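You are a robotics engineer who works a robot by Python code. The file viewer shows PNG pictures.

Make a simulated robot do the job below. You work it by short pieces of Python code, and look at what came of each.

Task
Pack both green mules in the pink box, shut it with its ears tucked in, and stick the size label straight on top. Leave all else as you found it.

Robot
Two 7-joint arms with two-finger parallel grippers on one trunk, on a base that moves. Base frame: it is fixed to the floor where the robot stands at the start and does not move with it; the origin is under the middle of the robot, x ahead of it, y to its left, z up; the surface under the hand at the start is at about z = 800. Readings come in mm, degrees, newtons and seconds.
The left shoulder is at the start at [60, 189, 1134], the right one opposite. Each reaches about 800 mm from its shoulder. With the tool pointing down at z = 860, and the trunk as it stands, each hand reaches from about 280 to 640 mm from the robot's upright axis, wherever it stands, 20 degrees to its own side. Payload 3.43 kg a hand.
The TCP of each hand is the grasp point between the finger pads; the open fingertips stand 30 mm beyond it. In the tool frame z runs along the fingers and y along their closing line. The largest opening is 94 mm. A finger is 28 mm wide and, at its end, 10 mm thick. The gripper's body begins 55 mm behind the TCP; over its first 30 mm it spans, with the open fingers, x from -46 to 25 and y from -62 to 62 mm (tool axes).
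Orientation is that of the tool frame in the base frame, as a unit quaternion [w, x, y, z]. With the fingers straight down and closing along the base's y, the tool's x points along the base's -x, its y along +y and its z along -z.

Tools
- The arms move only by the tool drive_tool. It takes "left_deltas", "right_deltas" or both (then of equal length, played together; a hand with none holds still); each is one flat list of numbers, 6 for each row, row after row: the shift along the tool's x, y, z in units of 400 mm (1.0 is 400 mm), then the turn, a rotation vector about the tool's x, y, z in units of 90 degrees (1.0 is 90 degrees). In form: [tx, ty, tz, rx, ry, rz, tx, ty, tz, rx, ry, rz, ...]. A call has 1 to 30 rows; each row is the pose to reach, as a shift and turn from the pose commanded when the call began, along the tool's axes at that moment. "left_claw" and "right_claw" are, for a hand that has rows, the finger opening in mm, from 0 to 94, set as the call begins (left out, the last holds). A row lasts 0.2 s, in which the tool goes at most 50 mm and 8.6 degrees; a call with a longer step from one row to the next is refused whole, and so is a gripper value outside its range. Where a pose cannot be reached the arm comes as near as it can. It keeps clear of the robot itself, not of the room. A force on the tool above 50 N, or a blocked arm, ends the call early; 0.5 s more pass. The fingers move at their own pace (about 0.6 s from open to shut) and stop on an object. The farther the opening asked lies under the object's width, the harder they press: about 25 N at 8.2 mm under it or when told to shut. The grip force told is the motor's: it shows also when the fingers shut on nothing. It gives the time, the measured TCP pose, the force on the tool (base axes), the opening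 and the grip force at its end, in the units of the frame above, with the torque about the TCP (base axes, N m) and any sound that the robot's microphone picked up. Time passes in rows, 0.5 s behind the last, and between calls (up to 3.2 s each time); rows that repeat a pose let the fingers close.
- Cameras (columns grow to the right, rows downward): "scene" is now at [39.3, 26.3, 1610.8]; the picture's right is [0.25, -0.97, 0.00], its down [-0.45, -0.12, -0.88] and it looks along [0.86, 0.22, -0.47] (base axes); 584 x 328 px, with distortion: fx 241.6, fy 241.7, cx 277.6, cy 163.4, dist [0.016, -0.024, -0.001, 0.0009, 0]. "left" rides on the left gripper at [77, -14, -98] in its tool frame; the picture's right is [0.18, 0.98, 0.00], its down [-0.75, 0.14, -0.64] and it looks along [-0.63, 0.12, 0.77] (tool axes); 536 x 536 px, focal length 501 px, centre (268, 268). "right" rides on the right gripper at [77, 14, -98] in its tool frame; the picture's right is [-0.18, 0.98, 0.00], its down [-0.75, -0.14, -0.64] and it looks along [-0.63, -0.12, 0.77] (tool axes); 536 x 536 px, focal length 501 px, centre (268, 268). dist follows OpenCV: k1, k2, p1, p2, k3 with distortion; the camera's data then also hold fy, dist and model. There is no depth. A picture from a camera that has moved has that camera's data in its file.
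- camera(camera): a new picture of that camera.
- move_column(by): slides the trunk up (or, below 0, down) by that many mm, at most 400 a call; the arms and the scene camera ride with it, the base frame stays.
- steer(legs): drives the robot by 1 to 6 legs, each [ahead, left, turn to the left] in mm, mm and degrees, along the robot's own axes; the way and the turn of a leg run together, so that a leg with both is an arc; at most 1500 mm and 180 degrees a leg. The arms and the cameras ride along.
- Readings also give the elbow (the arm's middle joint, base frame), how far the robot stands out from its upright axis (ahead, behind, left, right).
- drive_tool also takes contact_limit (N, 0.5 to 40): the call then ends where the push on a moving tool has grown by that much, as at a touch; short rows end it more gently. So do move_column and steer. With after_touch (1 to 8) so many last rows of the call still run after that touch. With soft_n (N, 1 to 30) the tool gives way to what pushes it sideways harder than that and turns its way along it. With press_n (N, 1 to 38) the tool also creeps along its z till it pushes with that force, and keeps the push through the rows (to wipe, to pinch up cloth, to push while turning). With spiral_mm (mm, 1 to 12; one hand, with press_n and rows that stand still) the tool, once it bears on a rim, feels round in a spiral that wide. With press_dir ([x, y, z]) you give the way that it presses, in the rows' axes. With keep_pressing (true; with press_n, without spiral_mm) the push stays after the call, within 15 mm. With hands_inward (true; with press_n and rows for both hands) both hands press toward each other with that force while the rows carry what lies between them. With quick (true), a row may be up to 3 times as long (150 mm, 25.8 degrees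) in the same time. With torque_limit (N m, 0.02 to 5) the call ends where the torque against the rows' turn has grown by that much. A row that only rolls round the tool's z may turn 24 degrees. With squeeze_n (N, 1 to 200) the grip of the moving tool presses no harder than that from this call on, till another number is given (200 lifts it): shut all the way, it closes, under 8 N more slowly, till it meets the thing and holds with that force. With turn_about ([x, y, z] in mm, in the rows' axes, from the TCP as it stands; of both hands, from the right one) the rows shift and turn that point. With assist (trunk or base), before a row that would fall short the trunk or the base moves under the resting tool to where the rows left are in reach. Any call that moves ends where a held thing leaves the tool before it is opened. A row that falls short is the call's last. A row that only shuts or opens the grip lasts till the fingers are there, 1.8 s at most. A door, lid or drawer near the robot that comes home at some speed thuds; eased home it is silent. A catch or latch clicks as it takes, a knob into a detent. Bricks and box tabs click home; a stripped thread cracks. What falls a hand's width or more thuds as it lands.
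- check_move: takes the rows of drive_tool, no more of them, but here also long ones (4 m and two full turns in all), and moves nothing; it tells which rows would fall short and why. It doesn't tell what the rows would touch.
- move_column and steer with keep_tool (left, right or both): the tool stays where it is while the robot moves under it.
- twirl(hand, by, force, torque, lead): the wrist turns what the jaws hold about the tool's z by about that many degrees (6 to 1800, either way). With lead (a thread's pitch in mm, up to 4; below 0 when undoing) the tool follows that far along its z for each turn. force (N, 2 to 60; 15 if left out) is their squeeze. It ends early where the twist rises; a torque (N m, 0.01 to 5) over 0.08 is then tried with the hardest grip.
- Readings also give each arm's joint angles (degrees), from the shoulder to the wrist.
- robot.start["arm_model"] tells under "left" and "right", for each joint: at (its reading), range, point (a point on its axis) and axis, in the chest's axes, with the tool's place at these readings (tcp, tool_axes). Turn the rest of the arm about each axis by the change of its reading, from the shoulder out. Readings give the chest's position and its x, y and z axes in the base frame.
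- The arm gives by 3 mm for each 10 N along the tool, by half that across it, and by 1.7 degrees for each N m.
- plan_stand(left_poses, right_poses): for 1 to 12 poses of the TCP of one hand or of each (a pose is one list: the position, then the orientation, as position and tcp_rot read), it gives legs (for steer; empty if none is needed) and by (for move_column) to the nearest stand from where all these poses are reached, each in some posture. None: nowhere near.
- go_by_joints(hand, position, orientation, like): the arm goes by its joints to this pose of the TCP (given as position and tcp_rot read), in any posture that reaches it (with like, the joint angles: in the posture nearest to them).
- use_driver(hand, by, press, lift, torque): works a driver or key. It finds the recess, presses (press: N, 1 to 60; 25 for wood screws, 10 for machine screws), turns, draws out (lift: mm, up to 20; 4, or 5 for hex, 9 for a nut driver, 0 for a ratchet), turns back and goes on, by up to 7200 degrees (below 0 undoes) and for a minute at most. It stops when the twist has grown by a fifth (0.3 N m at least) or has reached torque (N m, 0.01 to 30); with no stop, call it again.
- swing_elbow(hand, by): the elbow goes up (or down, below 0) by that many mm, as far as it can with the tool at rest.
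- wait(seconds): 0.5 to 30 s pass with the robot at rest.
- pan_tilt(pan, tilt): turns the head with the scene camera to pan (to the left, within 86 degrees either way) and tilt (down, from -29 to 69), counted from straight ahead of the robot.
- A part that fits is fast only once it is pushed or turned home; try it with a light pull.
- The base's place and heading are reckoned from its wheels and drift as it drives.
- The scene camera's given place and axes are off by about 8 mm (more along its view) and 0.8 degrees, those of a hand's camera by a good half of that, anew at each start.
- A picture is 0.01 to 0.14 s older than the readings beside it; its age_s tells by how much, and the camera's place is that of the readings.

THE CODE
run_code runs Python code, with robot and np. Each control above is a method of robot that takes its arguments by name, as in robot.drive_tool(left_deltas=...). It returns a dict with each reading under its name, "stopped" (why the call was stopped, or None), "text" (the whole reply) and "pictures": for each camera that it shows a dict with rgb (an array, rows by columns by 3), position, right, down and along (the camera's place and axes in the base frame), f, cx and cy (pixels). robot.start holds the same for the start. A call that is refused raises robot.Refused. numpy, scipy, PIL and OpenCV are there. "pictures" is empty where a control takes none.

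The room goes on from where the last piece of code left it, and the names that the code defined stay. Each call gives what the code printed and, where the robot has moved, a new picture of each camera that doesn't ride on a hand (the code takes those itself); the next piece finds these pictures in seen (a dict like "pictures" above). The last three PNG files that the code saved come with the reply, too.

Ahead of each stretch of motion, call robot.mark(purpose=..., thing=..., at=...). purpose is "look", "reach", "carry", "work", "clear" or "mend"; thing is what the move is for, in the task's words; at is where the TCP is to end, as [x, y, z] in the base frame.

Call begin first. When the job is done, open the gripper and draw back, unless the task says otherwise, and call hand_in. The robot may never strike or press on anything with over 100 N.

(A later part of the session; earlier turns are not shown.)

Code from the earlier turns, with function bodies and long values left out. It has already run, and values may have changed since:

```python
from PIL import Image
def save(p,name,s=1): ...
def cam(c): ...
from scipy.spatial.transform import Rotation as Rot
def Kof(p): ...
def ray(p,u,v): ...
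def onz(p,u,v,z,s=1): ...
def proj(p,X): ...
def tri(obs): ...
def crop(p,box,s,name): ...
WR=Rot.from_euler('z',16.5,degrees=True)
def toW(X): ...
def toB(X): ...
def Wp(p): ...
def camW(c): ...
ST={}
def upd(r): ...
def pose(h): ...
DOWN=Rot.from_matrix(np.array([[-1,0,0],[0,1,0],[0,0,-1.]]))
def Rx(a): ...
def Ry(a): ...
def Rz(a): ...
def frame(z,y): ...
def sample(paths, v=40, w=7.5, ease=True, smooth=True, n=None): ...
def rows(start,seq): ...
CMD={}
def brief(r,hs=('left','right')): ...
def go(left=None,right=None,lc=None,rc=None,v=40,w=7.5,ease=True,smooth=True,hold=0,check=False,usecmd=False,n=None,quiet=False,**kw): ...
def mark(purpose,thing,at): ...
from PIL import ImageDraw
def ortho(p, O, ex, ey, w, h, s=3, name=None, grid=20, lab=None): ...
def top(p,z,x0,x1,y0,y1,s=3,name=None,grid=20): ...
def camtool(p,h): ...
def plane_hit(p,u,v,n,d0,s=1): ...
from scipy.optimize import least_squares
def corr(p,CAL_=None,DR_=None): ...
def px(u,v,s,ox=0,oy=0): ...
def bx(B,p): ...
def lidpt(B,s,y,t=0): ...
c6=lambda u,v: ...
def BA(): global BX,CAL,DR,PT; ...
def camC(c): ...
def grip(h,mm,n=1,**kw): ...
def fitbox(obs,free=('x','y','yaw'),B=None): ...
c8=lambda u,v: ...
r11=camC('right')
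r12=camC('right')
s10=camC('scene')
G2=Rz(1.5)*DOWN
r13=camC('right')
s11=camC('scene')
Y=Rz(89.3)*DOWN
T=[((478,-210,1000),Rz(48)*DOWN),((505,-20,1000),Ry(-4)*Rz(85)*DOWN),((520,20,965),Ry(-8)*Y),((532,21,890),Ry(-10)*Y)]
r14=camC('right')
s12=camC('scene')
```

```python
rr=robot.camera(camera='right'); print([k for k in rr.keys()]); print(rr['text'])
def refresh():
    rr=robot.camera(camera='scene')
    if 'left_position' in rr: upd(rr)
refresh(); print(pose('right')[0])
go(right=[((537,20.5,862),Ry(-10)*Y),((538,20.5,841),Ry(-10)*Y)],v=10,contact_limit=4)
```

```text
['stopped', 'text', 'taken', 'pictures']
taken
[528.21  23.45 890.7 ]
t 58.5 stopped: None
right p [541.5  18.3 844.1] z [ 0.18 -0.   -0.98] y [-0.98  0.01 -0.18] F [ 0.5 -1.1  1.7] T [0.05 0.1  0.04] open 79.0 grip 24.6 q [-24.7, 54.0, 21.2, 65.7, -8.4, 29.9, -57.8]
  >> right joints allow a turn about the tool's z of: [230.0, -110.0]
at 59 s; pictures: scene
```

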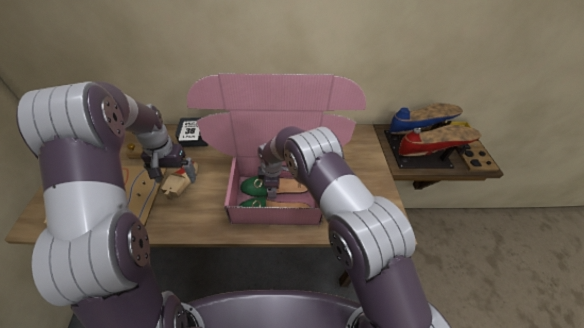

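```python
print(rr['taken'] if not isinstance(rr['taken'],dict) else rr['taken'].keys())
MOUNT={}
for h,sg in (('left',-1),('right',1)):
    rgt=np.array([-sg*0.1825,0.9832,0.]); al=np.array([-0.6308,-sg*0.1171,0.767]); al-=rgt*(al@rgt); al/=np.linalg.norm(al)
    MOUNT[h]=(np.array([77,sg*14.2,-98.2]),np.stack([rgt,np.cross(al,rgt),al],1))
def posec(h,p=None):
    p=p or camW(h); M=np.stack([p['right'],p['down'],p['along']],1)
    R=Rot.from_matrix(M@MOUNT[h][1].T); return p['position']-R.apply(MOUNT[h][0]),R
for h in ('left','right'):
    a,b=posec(h),pose(h); print(a[0],b[0],np.degrees((a[1].inv()*b[1]).as_rotvec()))
mark('clear','right green mule',(480,-60,1000))
grip('right',84)
go(right=[((534,18,885),Ry(-10)*Y),((508,5,975),Ry(-6)*Y),((490,-50,1010),Y)],v=30)
r15=camC('right'); top(r15,811,390,610,-160,170,3,'o1.png',20)
s13=camC('scene'); crop(s13,(190,100,370,240),8,'c1.png')
print(posec('right')[0])
```

```text
[471.41 310.18 989.87] [470.61 310.32 990.1 ] [-0.1  -0.04  0.19]
[540.51  19.67 842.88] [541.49  18.26 844.1 ] [ 0.13  0.1  -0.15]
t 59.1 stopped: None
right p [541.6  19.7 841. ] z [ 0.18  0.   -0.98] y [-0.98  0.01 -0.18] F [ 0.5  0.3 -0.3] T [ 0.01 -0.01  0.03] open 84.2 grip 0.0 q [-24.7, 54.3, 21.1, 65.5, -8.3, 30.0, -57.7]
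  >> right joints allow a turn about the tool's z of: [230.0, -110.0]
t 61.3 stopped: None
right p [ 488.8  -51.6 1011. ] z [ 0.  0. -1.] y [-1.    0.01 -0.  ] F [-0.1  0.2 -0.7] T [0.02 0.02 0.01] open 84.2 grip 0.0 q [-17.3, 28.3, 17.9, 82.2, 0.3, 51.3, -72.5]
  >> right joints allow a turn about the tool's z of: [240.0, -100.0]
[ 487.9   -51.58 1011.92]
at 61 s; pictures: scene, o1.png, c1.png
```

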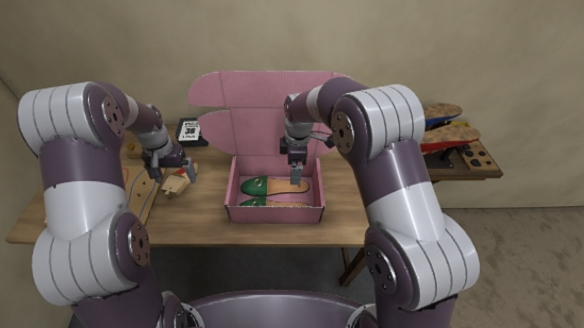

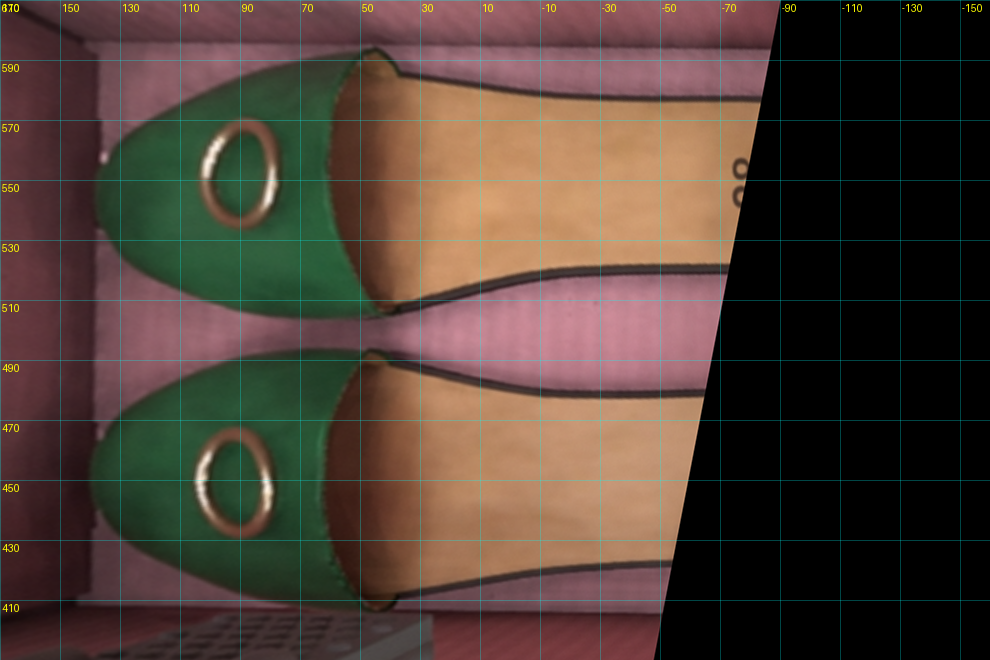

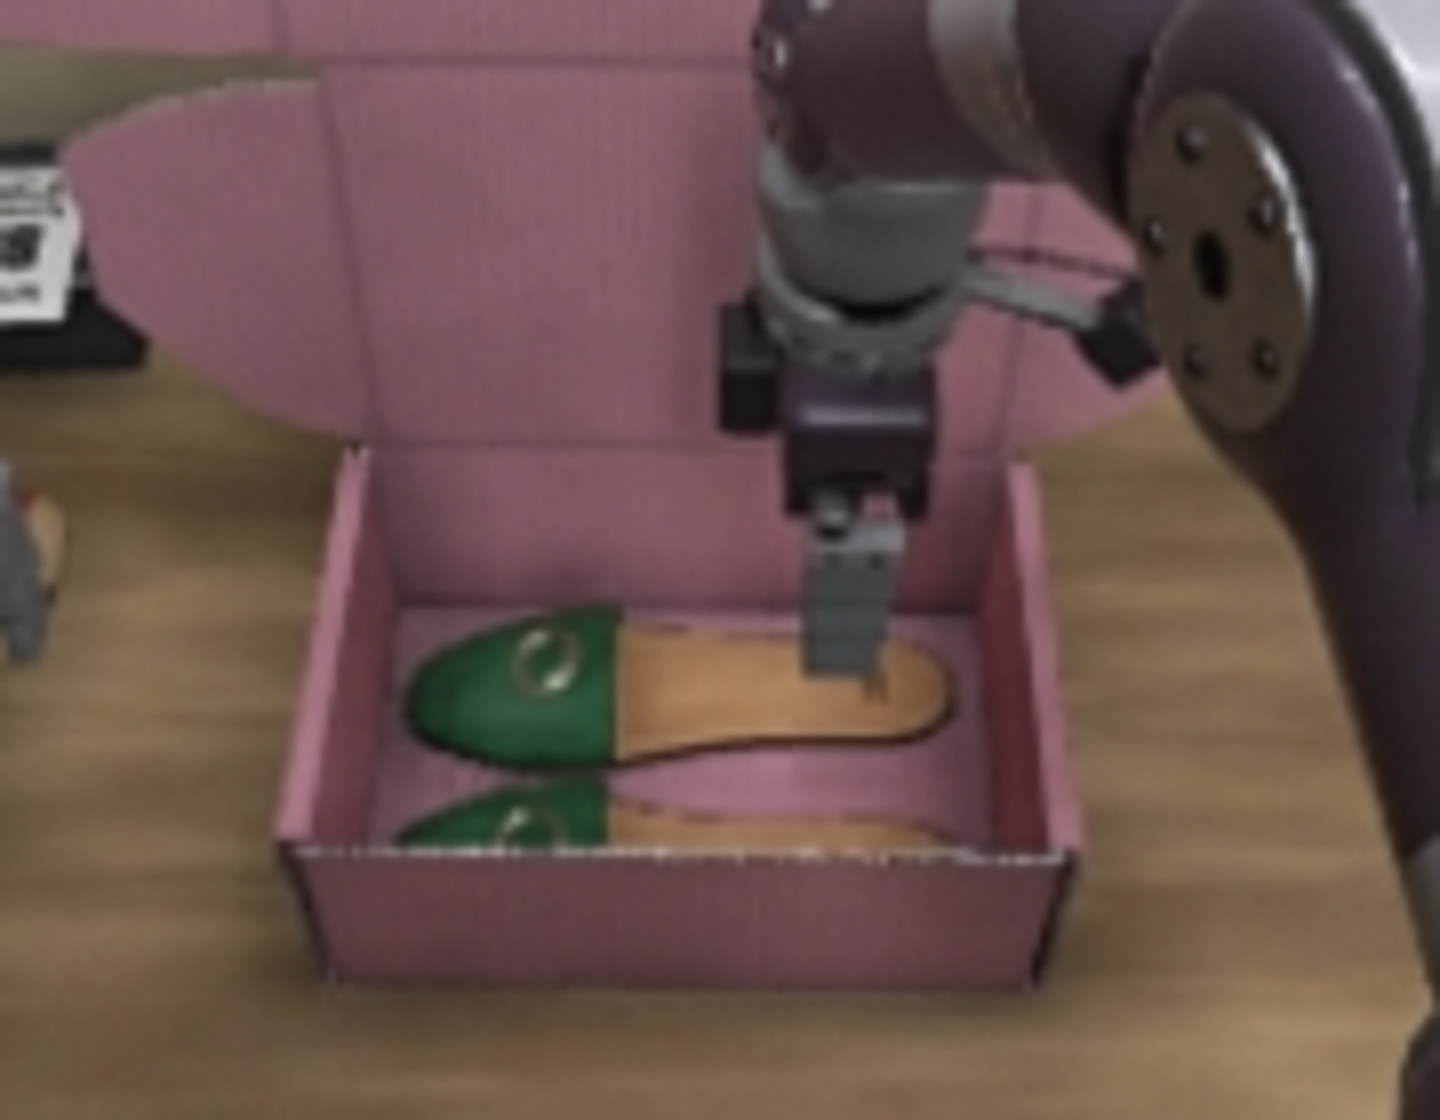

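```python
AM=robot.start['arm_model']
def chest():
    return toW(ST['chest position']), WR.inv().as_matrix()@np.array(ST['chest axes']).T
def fk(h,q,dz=0,pts=False):
    m=AM[h]; R=np.eye(3); t=np.zeros(3); J=[]
    for i in range(7):
        a=np.array(m['axis'][i]); p=np.array(m['point'][i])
        J.append((R@p+t,R@a))
        Ri=Rot.from_rotvec(a/np.linalg.norm(a)*np.radians(q[i]-m['at'][i])).as_matrix()
        t=R@(p-Ri@p)+t; R=R@Ri
    c,C=chest(); c=c+[0,0,dz]
    P=C@(R@np.array(m['tcp'])+t)+c; M=C@R@np.array(m['tool_axes']).T
    if pts: return P,M,[(C@a+c,C@b) for a,b in J]
    return P,Rot.from_matrix(M)
def ik(h,P,R,q0,dz=0):
    lo,hi=np.array(AM[h]['range']).T; q0=np.clip(np.array(q0,float),lo+1.1,hi-1.1)
    def res(q):
        p,r=fk(h,q,dz); return np.r_[p-P,np.degrees((R.inv()*r).as_rotvec())*3,(q-q0)*0.004]
    s=least_squares(res,q0,bounds=(lo+1,hi-1)); return s.x.round(0),round(float(np.linalg.norm(s.fun[:6])),1)
for h in ('left','right'):
    p,R=fk(h,ST[h+'_joint angles']); print(p,pose(h)[0],np.degrees((R.inv()*pose(h)[1]).magnitude()))
def aim(head,pitch,roll=0): return Rz(head)*Ry(-(90-pitch))*DOWN*Rz(roll)   # pitch: degrees below horizontal
for hd,pt in [(-45,0),(-45,20),(-45,35),(-60,20),(-90,0),(0,20),(10,20)]:
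    print(hd,pt,[ik('left',np.array([590,225,1030]) if hd<0 else np.array([515,110,1030]),aim(hd,pt),q0) for q0 in ([20,20,20,100,60,-60,-60],[20,20,20,100,-60,-60,60],[20,20,20,100,100,40,-100],[20,20,20,100,-100,40,100])])
crop(s13,(170,55,390,240),7,'c1.png')
```

```text
[470.98 307.99 990.57] [470.6  309.91 990.2 ] 0.13979098394844908
[ 489.07  -53.32 1012.76] [ 488.76  -51.64 1011.  ] 0.13679430576811127
-45 0 [(array([ 25.,  51.,  16.,  90., -72., -82.,  22.]), 0.0), (array([ 25.,  46.,  27.,  82., -72., -82.,  24.]), 0.0), (array([  20.,    7.,   94.,   30.,  106.,   54., -133.]), 53.9), (array([ 25.,  41.,  37.,  74., -72., -81.,  26.]), 0.0)]
-45 20 [(array([ 24.,  44.,   9.,  96., -82., -62.,  33.]), 0.0), (array([ 24.,  38.,  23.,  87., -83., -62.,  35.]), 0.0), (array([  22.,   11.,   74.,   47.,   90.,   54., -128.]), 17.0), (array([ 24.,  33.,  32.,  80., -84., -62.,  37.]), 0.0)]
-45 35 [(array([ 21.,  41.,   4.,  96., -97., -49.,  48.]), 0.0), (array([ 21.,  35.,  17.,  88., -98., -49.,  50.]), 0.0), (array([  21.,   33.,   20.,   86.,   82.,   49., -129.]), 0.0), (array([ 21.,  32.,  24.,  84., -99., -49.,  52.]), 0.0)]
-60 20 [(array([ 25.,  51.,   7.,  82., -99., -72.,  42.]), 0.0), (array([  25.,   47.,   16.,   76., -100.,  -72.,   43.]), 0.0), (array([  21.,   52.,  -12.,  103.,   85.,   54., -141.]), 45.0), (array([  25.,   46.,   19.,   74., -100.,  -72.,   44.]), 0.0)]
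-90 0 [(array([  24.,   91.,   -7.,   31., -101., -112.,   63.]), 0.0), (array([  24.,   90.,   -6.,   30., -101., -112.,   63.]), 0.0), (array([  19.,   53.,  -12.,  101.,   79.,   54., -144.]), 145.6), (array([  24.,   90.,   -5.,   30., -101., -112.,   63.]), 0.0)]
0 20 [(array([-17.,  15.,  36., 118.,  19., -60.,  -4.]), 0.0), (array([-17.,  21.,  27., 123.,  18., -62.,  -3.]), 0.0), (array([  -4.,  -17.,   80.,   87.,  163.,   38., -165.]), 45.2), (array([ -17.,   -8.,   70.,   95., -158.,   48.,  171.]), 0.0)]
10 20 [(array([-23.,  15.,  38., 113.,  37., -59.,  -9.]), 0.0), (array([-23.,  25.,  22., 123.,  36., -62.,  -6.]), 0.0), (array([  -3.,  -17.,   79.,   87.,  163.,   34., -161.]), 71.0), (array([ -23.,    3.,   57.,  100., -140.,   54.,  167.]), 0.0)]
at 61 s; pictures: c1.png
```

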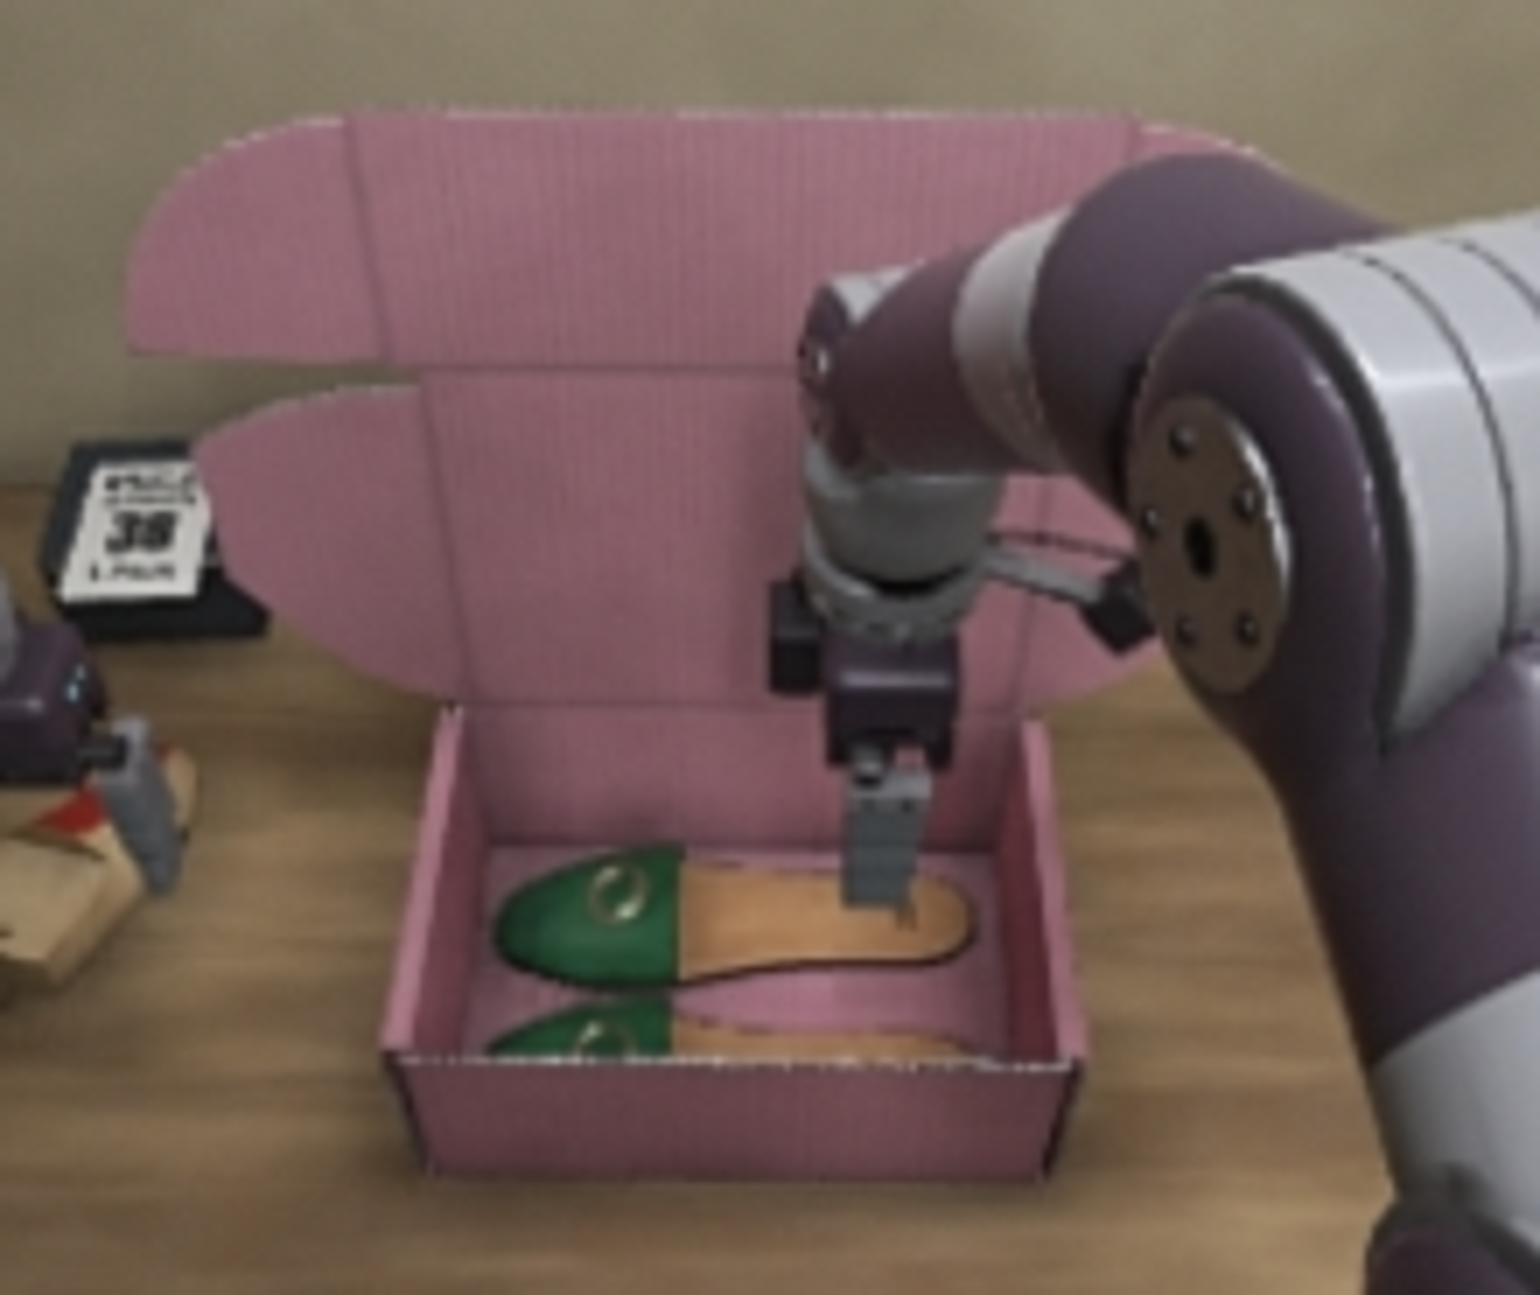

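```python
from matplotlib.path import Path as MPath
```

```text
Traceback (most recent call last):
  File "code33", line 2, in <module>
    from matplotlib.path import Path as MPath
ModuleNotFoundError: No module named 'matplotlib'
at 61 s; pictures: none, as the robot has not moved
```

```python
BS=dict(x=401.9,y=7.3,yaw=-0.5,tz=800.6,W=151.3,D=197.,H=114.6,tw=12.5,hx=198.,lid=93.,flap=0.,wl=0.,wr=0.,el=0.,er=0.,LW=136.,LL=200.,FW=147.2,FH=113.,ER=108.)
WING=[(5,0),(6,12),(10,29),(29,59),(56,89),(84,106),(165,106),(178,75),(187,45),(192,15),(193,0)]
def panels(B):
    # name -> (origin, e1, e2, polygon) in W
    G=Rz(B['yaw']).as_matrix(); o=np.array([B['x'],B['y'],B['tz']]); X,Yv,Z=G.T
    W,D,H=B['W'],B['D'],B['H']; P={}
    rect=lambda a0,a1,b0,b1:[(a0,b0),(a1,b0),(a1,b1),(a0,b1)]
    P['front']=(o+1.5*X,Yv,Z,rect(-W+8,W-8,0,H-1.5))
    P['back']=(o+(B['hx']-1)*X,Yv,Z,rect(-W+8,W-8,0,H))
    for n,sg in (('l',1),('r',-1)):
        P['out'+n]=(o+sg*(W-1.5)*Yv,X,Z,rect(0,D-2,0,H-1.5)); P['in'+n]=(o+sg*(W-B['tw']+1.5)*Yv,X,Z,rect(4,D-2,0,H-1.5))
        P['top'+n]=(o+(H-1.5)*Z,X,sg*Yv,rect(4,D-2,W-B['tw']+1.5,W-1.5))
    hinge=o+B['hx']*X+(H+1.5)*Z
    a=np.radians(B['lid']); s=-np.cos(a)*X+np.sin(a)*Z; nin=-np.sin(a)*X-np.cos(a)*Z
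    P['lid']=(hinge,s,Yv,rect(0,B['LL'],-B['LW'],B['LW']))
    f=np.radians(B['lid']-B['flap']); sf=-np.cos(f)*X+np.sin(f)*Z; nf=-np.sin(f)*X-np.cos(f)*Z
    fo=hinge+B['LL']*s
    P['flap']=(fo,sf,Yv,rect(0,B['FH'],-B['FW'],B['FW']))
    for n,sg in (('l',1),('r',-1)):
        b=np.radians(B['w'+n]); P['wing'+n]=(hinge+sg*B['LW']*Yv,s,sg*np.cos(b)*Yv+np.sin(b)*nin,WING)
        e=np.radians(B['e'+n]); P['ear'+n]=(fo+sg*B['FW']*Yv,sf,sg*np.cos(e)*Yv+np.sin(e)*nf,[(4,0)]+[(4+(B['FH']-7)*np.sin(t),B['ER']*np.cos(t)) for t in np.linspace(0,np.pi/2,10)])
    return P
def ppt(B,name,a,b):
    o,e1,e2,_=panels(B)[name]; return o+a*e1+b*e2
def overlay(p,B,name=None,box=None,s=2,only=None,extra=None):
    im=Image.fromarray(p['rgb']); box=box or (0,0,im.width,im.height); im=im.crop(box); im=im.resize((int(im.width*s),int(im.height*s)),Image.BICUBIC); d=ImageDraw.Draw(im)
    def line(X,col):
        X=np.array(X); 
        for a,b in zip(X[:-1],X[1:]):
            Q=np.linspace(a,b,12); Q=Q[(Q-p['position'])@p['along']>15]
            if len(Q)>1: d.line([tuple(u) for u in (proj(p,Q)-box[:2]+.5)*s-.5],fill=col,width=1)
    for n,(o,e1,e2,poly) in panels(B).items():
        if only and not n.startswith(tuple(only)): continue
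        line([o+a*e1+b*e2 for a,b in poly+poly[:1]],(0,255,255) if n[:3] in('lid','fla') else (255,255,0) if n[:3] in('win','ear') else (0,255,0))
    for X in extra or []: line(X,(255,0,0))
    if name: im.save(name)
    return im
def fitS(obs,free,B):
    B=dict(B)
    def res(x):
        b=B|dict(zip(free,x)); return np.concatenate([(proj(p,ppt(b,*pt))[0]-uv) for pt,p,uv in obs])
    s=least_squares(res,[B[k] for k in free]); B|=dict(zip(free,map(float,s.x))); print({k:round(float(B[k]),1) for k in free},'res',s.fun.round(1)); return B
c7=lambda u,v:px(u,v,7,170,55)
BS=fitS([(('flap',113,147.2),s13,c7(345,115)),(('flap',113,-147.2),s13,c7(1138,116)),(('lid',200,136),s13,c7(420,368)),(('lid',0,136),s13,c7(467,706)),(('lid',0,-136),s13,c7(1013,714)),(('earl',4,108),s13,c7(128,353)),(('wingl',165,106),s13,c7(195,452))],('hx','lid','flap'),BS)
overlay(s13,BS,'c1.png',(170,55,390,240),7)
def boxpts(x0,x1,y0,y1,z0,z1,st=7):
    g=[np.linspace(a,b,max(2,int(np.ceil((b-a)/st))+1)) for a,b in((x0,x1),(y0,y1),(z0,z1))]
    P=np.stack(np.meshgrid(*g,indexing='ij'),-1); m=np.zeros(P.shape[:3],bool); m[[0,-1]]=True; m[:,[0,-1]]=True; m[:,:,[0,-1]]=True; return P[m]
def handpts(h,g):
    sg=1 if h=='right' else -1; a=g/2; o={}
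    o['f+']=np.vstack([boxpts(-14,14,a,a+9,3,30,5),boxpts(-14,14,a,a+15,-55,3,6)]); o['f-']=o['f+']*[1,-1,1]
    o['body']=np.vstack([boxpts(-25,25,-53,53,-105,-55),boxpts(-46,-25,-30,30,-105,-55)])
    t=np.linspace(0,2*np.pi,24,endpoint=False)
    o['wrist']=np.array([(r*np.cos(u),r*np.sin(u),z) for z,r in[(-110,40),(-130,40),(-150,40),(-170,42),(-190,50),(-205,52),(-225,48),(-243,25)] for u in t])
    o['cam']=np.vstack([boxpts(65,108,sg*14-20,sg*14+20,-130,-88),boxpts(35,70,sg*10-8,sg*10+8,-140,-110)])
    return o
def pdist(X,pan):
    o,e1,e2,poly=pan; D=X-o; a=D@e1; b=D@e2; n=D@np.cross(e1,e2); Pq=np.array(poly,float); Q=np.stack([a,b],1)
    ins=np.zeros(len(X),bool); dm=np.full(len(X),1e9)
    for u,v in zip(Pq,np.roll(Pq,-1,0)):
        e=v-u; t=np.clip((Q-u)@e/(e@e+1e-9),0,1); dm=np.minimum(dm,np.linalg.norm(Q-u-t[:,None]*e,axis=1))
        if e[1]!=0: ins^=((u[1]>b)!=(v[1]>b))&(a<u[0]+(b-u[1])*e[0]/e[1])
    return np.hypot(n,np.where(ins,0,dm))-1.5
def clear(h,P,R,g,B,thr=15):
    out={}; pn=panels(B)
    for k,pts in handpts(h,g).items():
        X=R.apply(pts)+P
        for n,pan in pn.items():
            d=pdist(X,pan).min()
            if d<thr: out[k+'/'+n]=round(float(d),1)
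        d=np.min(np.where(X[:,0]>330,X[:,2]-800.6,np.hypot(330-X[:,0],np.maximum(X[:,2]-800.6,0))))
        if d<thr: out[k+'/table']=round(float(d),1)
    return out
def clearpath(h,seq,g,B,thr=15):
    w={}
    for i,(P,R) in enumerate(seq):
        for k,v in clear(h,np.array(P,float),R,g,B,thr).items():
            if k not in w or v<w[k][0]: w[k]=(v,i)
    return w
```

```text
{'hx': 198.6, 'lid': 94.0, 'flap': 1.7} res [-0.5 -0.3 -0.1  0.1 -0.4  0.3  1.1  0.6 -0.1 -0.   0.5  1.  -1.3 -2. ]
at 61 s; pictures: c1.png
```

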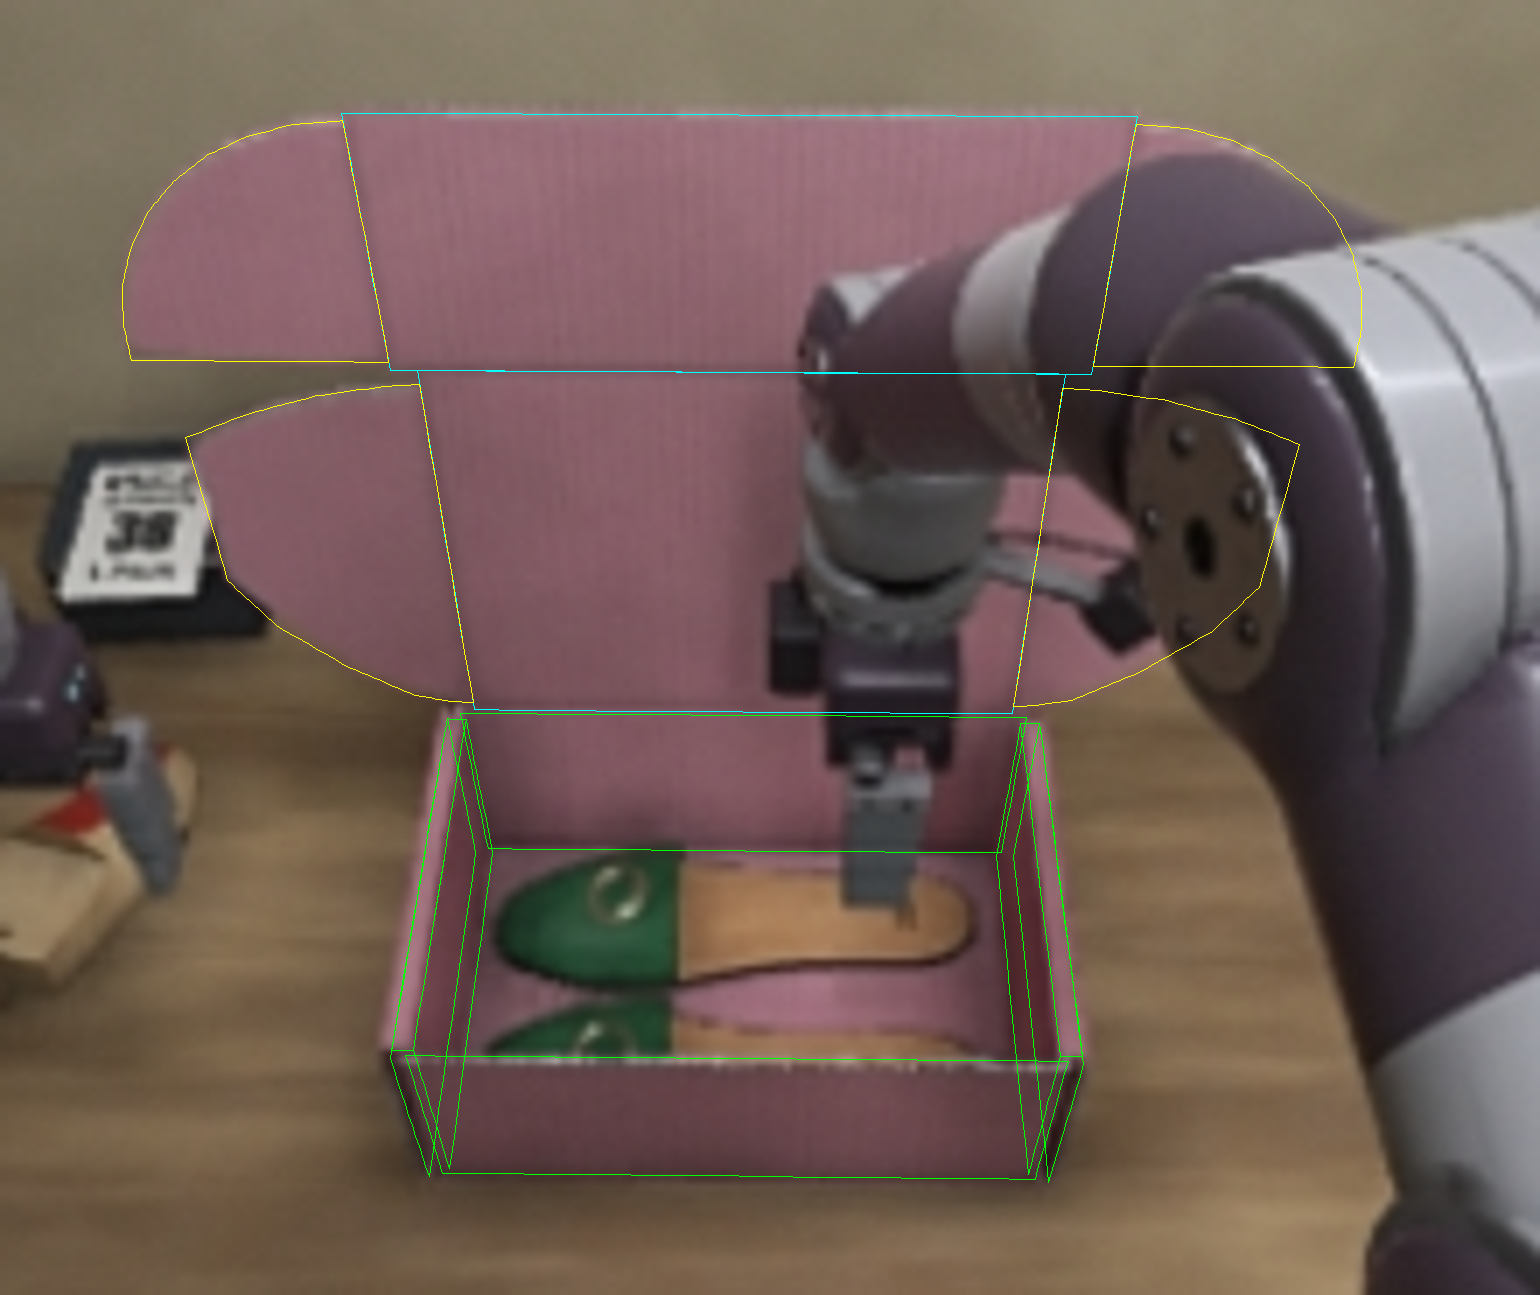

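```python
SG={'left':1,'right':-1}
def forkpose(h,B,kind,beta,psi,s,d,g=50,ze=-12,pitch=20,back=0):
    sg=SG[h]; n=h[0]
    b=B|{('w' if kind=='wing' else 'e')+n:beta}
    E=ppt(b,kind+n,s,d); R=aim(sg*psi+B['yaw'],pitch); M=R.as_matrix()
    return E-(ze+back)*M[:,2]-sg*(g/2-1.5)*M[:,1],R
def ikpath(h,seq,dz=0):
    q=ST[h+'_joint angles']; out=[]
    for P,R in seq:
        q,e=ik(h,np.array(P,float),R,q,dz); out.append((q,e))
    return out
pre={h:forkpose(h,BS,'wing',0,-45,125,106,back=42) for h in SG}; print({h:pre[h][0] for h in SG})
L=[((474,313,995),aim(3,80)),((505,325,1020),aim(14,33)),((545,305,1045),aim(-15,22)),pre['left']]
Rr=[((470,-215,1015),Rz(30)*DOWN),((505,-315,1020),aim(-14,33)),((545,-295,1045),aim(15,22)),pre['right']]
S=go(left=L,right=Rr,check=True)
for h in SG:
    print(h,clearpath(h,S[h],64,BS,25))
    for q,e in ikpath(h,S[h])[::2]: print(q,e)
```

```text
{'left': array([ 574.79,  251.12, 1051.66]), 'right': array([ 570.51, -239.5 , 1051.66])}
28 rows; left hand would fall short: row 26, 27, 28 (row 26: joint 6 at its end (1 is at the shoulder); short by 8.0 mm and 4.0 degrees; another posture of the arm reaches the last pose; with assist the robot looks for a place from which the rows are in reach)
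right hand would fall short: row 26, 27, 28 (row 26: joint 6 at its end (1 is at the shoulder); short by 6.0 mm and 3.0 degrees; another posture of the arm reaches the last pose; with assist the robot looks for a place from which the rows are in reach)
left {'f+/wingl': (6.3, 27)}
[ 16.  28.  17.  91.   0.  44. -16.] 0.0
[ 17.  26.  17.  93.   1.  41. -16.] 0.0
[ 17.  25.  18.  94.   2.  38. -17.] 0.0
[ 17.  24.  19.  96.   3.  35. -18.] 0.0
[ 18.  22.  19.  98.   5.  31. -19.] 0.0
[ 19.  17.  23. 103.  12.  18. -24.] 0.0
[ 19.   4.  42.  97.  33.   9. -43.] 0.0
[ 19. -17.  75.  78.  48.   7. -56.] 0.0
[  19.  -17.   75.   83.  154.   11. -159.] 0.0
[  20.  -17.   78.   84.  163.   23. -168.] 1.4
[  25.   -9.   71.   85.  136.   35. -154.] 0.0
[  29.    0.   66.   80.  119.   46. -148.] 0.0
[  30.    7.   65.   69.  100.   54. -137.] 0.0
[  26.    9.   66.   60.   90.   54. -130.] 20.1
right {'f-/wingr': (6.3, 27)}
[-16.  27.  18.  83.   0.  51. -70.] 0.0
[-11.  24.  20.  87.   0.  49. -62.] 0.0
[ -5.  22.  21.  90.   0.  47. -53.] 0.0
[ -0.  21.  21.  91.   0.  47. -44.] 0.0
[  4.  21.  21.  91.   0.  47. -34.] 0.0
[  9.  14.  25.  98.   5.  31. -35.] 0.0
[ 14.   7.  32. 102.  20.  16. -45.] 0.0
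[ 18. -12.  63.  87.  47.  10. -66.] 0.0
[  19.  -17.   73.   85.  137.   10. -148.] 0.0
[  19.  -17.   78.   84.  163.   23. -168.] 3.2
[  24.   -9.   71.   84.  138.   35. -155.] 0.0
[  27.   -0.   66.   80.  120.   46. -148.] 0.0
[  29.    9.   60.   75.  103.   54. -141.] 0.0
[  25.    4.   74.   55.   90.   54. -129.] 16.9
at 61 s; pictures: scene
```

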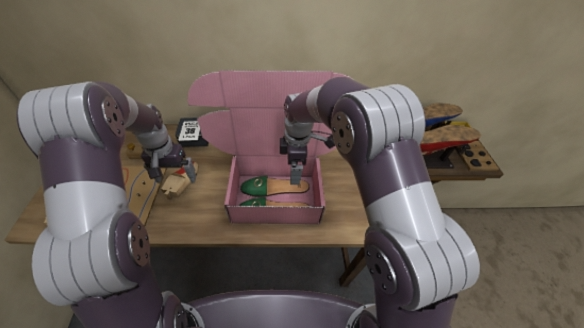

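```python
def fkseq(h,qs,n=4):
    out=[]
    for a,b in zip(qs[:-1],qs[1:]):
        for t in np.linspace(0,1,n+1)[1:]: out.append(fk(h,np.array(a)*(1-t)+np.array(b)*t))
    return out
qe={h:ik(h,*pre[h],[24,35,20,95,-80,-62,35])[0] for h in SG}; print(qe)
qa=[19,26,18,96,0,14,-2]; qb=[20,24,19,104,-2,-22,2]
seqs={}
for h in SG:
    q0=ST[h+'_joint angles']
    q1=[17,27,17,92,0,40,-12] if h=='left' else [12,26,18,91,0,38,-16]
    seqs[h]=fkseq(h,[q0,q1,qa,qb,qe[h]],3); seqs[h][-1]=pre[h]
    print(np.array([p for p,_ in seqs[h]]).round(0).tolist())
S=go(left=seqs['left'],right=seqs['right'],check=True)
for h in SG:
    print(h,clearpath(h,S[h],64,BS,25)); print(ikpath(h,S[h])[-1])
def foldseq(h,B,kind,s,d,betas,g=50,ze=-12,pitch=20,psimax=-5):
    return [forkpose(h,B,kind,b,min(-45+b*0.8,psimax),s,d,g,ze,pitch) for b in betas]
FS={h:foldseq(h,BS,'wing',125,106,range(0,116,12)) for h in SG}
r=robot.check_move(**{h+'_deltas':rows(pose(h),S[h][1::2]+FS[h]) for h in SG}); print(r['text'])
for b,(P,R) in zip(range(0,116,12),FS['left']): print(b,P,clear('left',P,R,50,BS|dict(wl=b),12))
```

```text
{'left': array([ 28.,  37.,  17.,  91., -88., -64.,  37.]), 'right': array([ 27.,  35.,  18.,  93., -86., -63.,  35.])}
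[[473.0, 311.0, 991.0], [475.0, 314.0, 991.0], [477.0, 317.0, 991.0], [496.0, 329.0, 990.0], [513.0, 340.0, 992.0], [530.0, 351.0, 998.0], [548.0, 361.0, 1009.0], [562.0, 368.0, 1025.0], [572.0, 373.0, 1046.0], [613.0, 354.0, 1071.0], [618.0, 304.0, 1075.0], [575.0, 251.0, 1052.0]]
[[505.0, -128.0, 1007.0], [507.0, -205.0, 1001.0], [497.0, -280.0, 996.0], [509.0, -302.0, 994.0], [520.0, -325.0, 995.0], [529.0, -349.0, 997.0], [546.0, -358.0, 1009.0], [561.0, -365.0, 1025.0], [571.0, -371.0, 1046.0], [609.0, -348.0, 1070.0], [613.0, -296.0, 1074.0], [571.0, -239.0, 1052.0]]
31 rows; every row is in reach
left {'f-/wingl': (-1.5, 27), 'f+/wingl': (6.3, 30)}
(array([ 28.,  36.,  20.,  90., -88., -64.,  37.]), 0.0)
right {'f+/wingr': (-1.5, 27), 'f-/wingr': (6.3, 30)}
(array([ 27.,  33.,  23.,  90., -86., -63.,  36.]), 0.0)
every row is in reach
0 [ 602.45  222.97 1037.3 ] {'f+/wingl': -0.4, 'f-/wingl': 1.4}
12 [ 584.66  219.71 1038.82] {'f+/wingl': -0.3, 'f-/wingl': 4.2}
24 [ 567.92  212.63 1040.28] {'f+/wingl': -0.3, 'f-/wingl': 6.9}
36 [ 553.03  202.03 1041.61] {'f+/wingl': -0.2, 'f-/wingl': 9.7}
48 [ 540.71  188.38 1042.75] {'f+/wingl': -0.1}
60 [ 528.24  170.81 1043.66] {'f+/wingl': -0.1}
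72 [ 519.08  150.65 1044.28] {'f+/wingl': -0.1}
84 [ 514.29  129.01 1044.6 ] {'f+/wingl': -0.1}
96 [ 514.1   106.85 1044.6 ] {'f+/wingl': -1.5}
108 [ 518.5    85.14 1044.28] {'f+/wingl': -1.4}
at 61 s; pictures: scene
```

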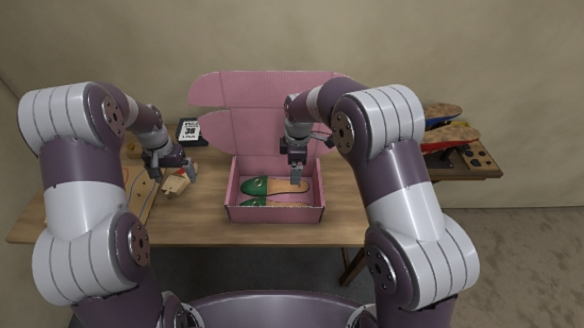

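```python
qa=[19,22,20,101,0,14,-2]; qb=[19,19,22,112,-2,-20,2]
for h in SG:
    sg=SG[h]; q0=ST[h+'_joint angles']
    q1=[17,26,18,94,0,38,-12] if h=='left' else [12,24,19,94,0,36,-16]
    seqs[h]=fkseq(h,[q0,q1,qa,qb],2)+[(np.array([545,sg*325+5,1030]),aim(sg*0,26)),(np.array([552,sg*282+6,1046]),aim(-sg*25,21)),pre[h]]
    print(np.array([p for p,_ in seqs[h]]).round(0).tolist())
S=go(left=seqs['left'],right=seqs['right'],check=True,w=8)
ok=True
for h in SG:
    c=clearpath(h,S[h],64,BS,25); print(h,c,ikpath(h,S[h])[-1]); ok&=all(v[0]>4 for v in c.values())
print(ok)
```

```text
[[470.0, 311.0, 987.0], [469.0, 315.0, 985.0], [485.0, 328.0, 986.0], [499.0, 341.0, 992.0], [513.0, 345.0, 1000.0], [522.0, 346.0, 1016.0], [545.0, 330.0, 1030.0], [552.0, 288.0, 1046.0], [575.0, 251.0, 1052.0]]
[[502.0, -167.0, 1003.0], [484.0, -277.0, 994.0], [493.0, -307.0, 991.0], [497.0, -338.0, 992.0], [512.0, -343.0, 999.0], [521.0, -343.0, 1016.0], [545.0, -320.0, 1030.0], [552.0, -276.0, 1046.0], [571.0, -239.0, 1052.0]]
28 rows; every row is in reach
left {'f+/wingl': (6.3, 27)} (array([ 28.,  37.,  18.,  91., -88., -64.,  37.]), 0.0)
right {'f-/wingr': (6.3, 27)} (array([ 27.,  32.,  25.,  89., -86., -63.,  37.]), 0.0)
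True
at 61 s; pictures: scene
```

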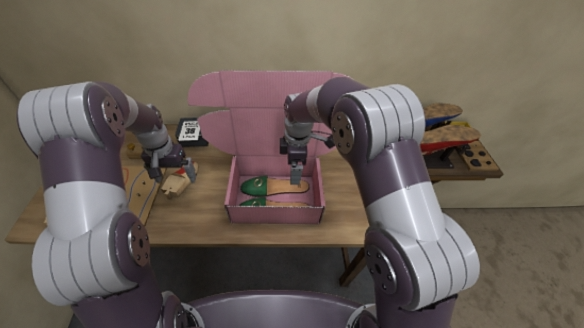

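```python
def sync(hs=('left','right')):
    for h in hs: CMD[h]=posec(h)
sync()
mark('reach','side wings of the pink box lid',pre['left'][0])
go(left=seqs['left'],right=seqs['right'],w=8,lc=64,rc=64,usecmd=True)
def look(B=None,box=(170,55,390,240),s=6,only=None):
    global sl,sr,ss
    sl,sr,ss=camC('left'),camC('right'),camC('scene')
    if B is None:
        save(sl,'left.png',2); save(sr,'right.png',2); crop(ss,box,s,'c1.png')
    else:
        overlay(sl,B,'left.png',only=only); overlay(sr,B,'right.png',only=only); overlay(ss,B,'c1.png',box,s,only=only)
look(BS,(130,40,430,250),5)
print(posec('left')[0],posec('right')[0])
```

```text
t 67.8 stopped: None
left p [ 573.5  248.2 1050.2] z [ 0.65 -0.67 -0.34] y [ 0.72  0.7  -0.  ] F [0.  0.1 0.5] T [-0.01  0.   -0.02] open 63.6 grip 0.0 q [27.4, 34.3, 23.6, 87.1, -88.3, -64.1, 37.7]
right p [ 573.2 -241.  1051. ] z [ 0.67  0.66 -0.35] y [-0.7   0.71  0.  ] F [ 0.5  0.  -0.2] T [-0.04 -0.02 -0.01] open 63.9 grip 0.0 q [26.7, 32.8, 24.5, 88.3, -86.6, -62.8, 37.0]
  >> left joints allow a turn about the tool's z of: [220.0, -130.0]
  >> right joints allow a turn about the tool's z of: [130.0, -220.0]
[ 576.54  249.16 1051.34] [ 572.34 -241.   1051.15]
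at 68 s; pictures: scene, left.png, right.png, c1.png
```

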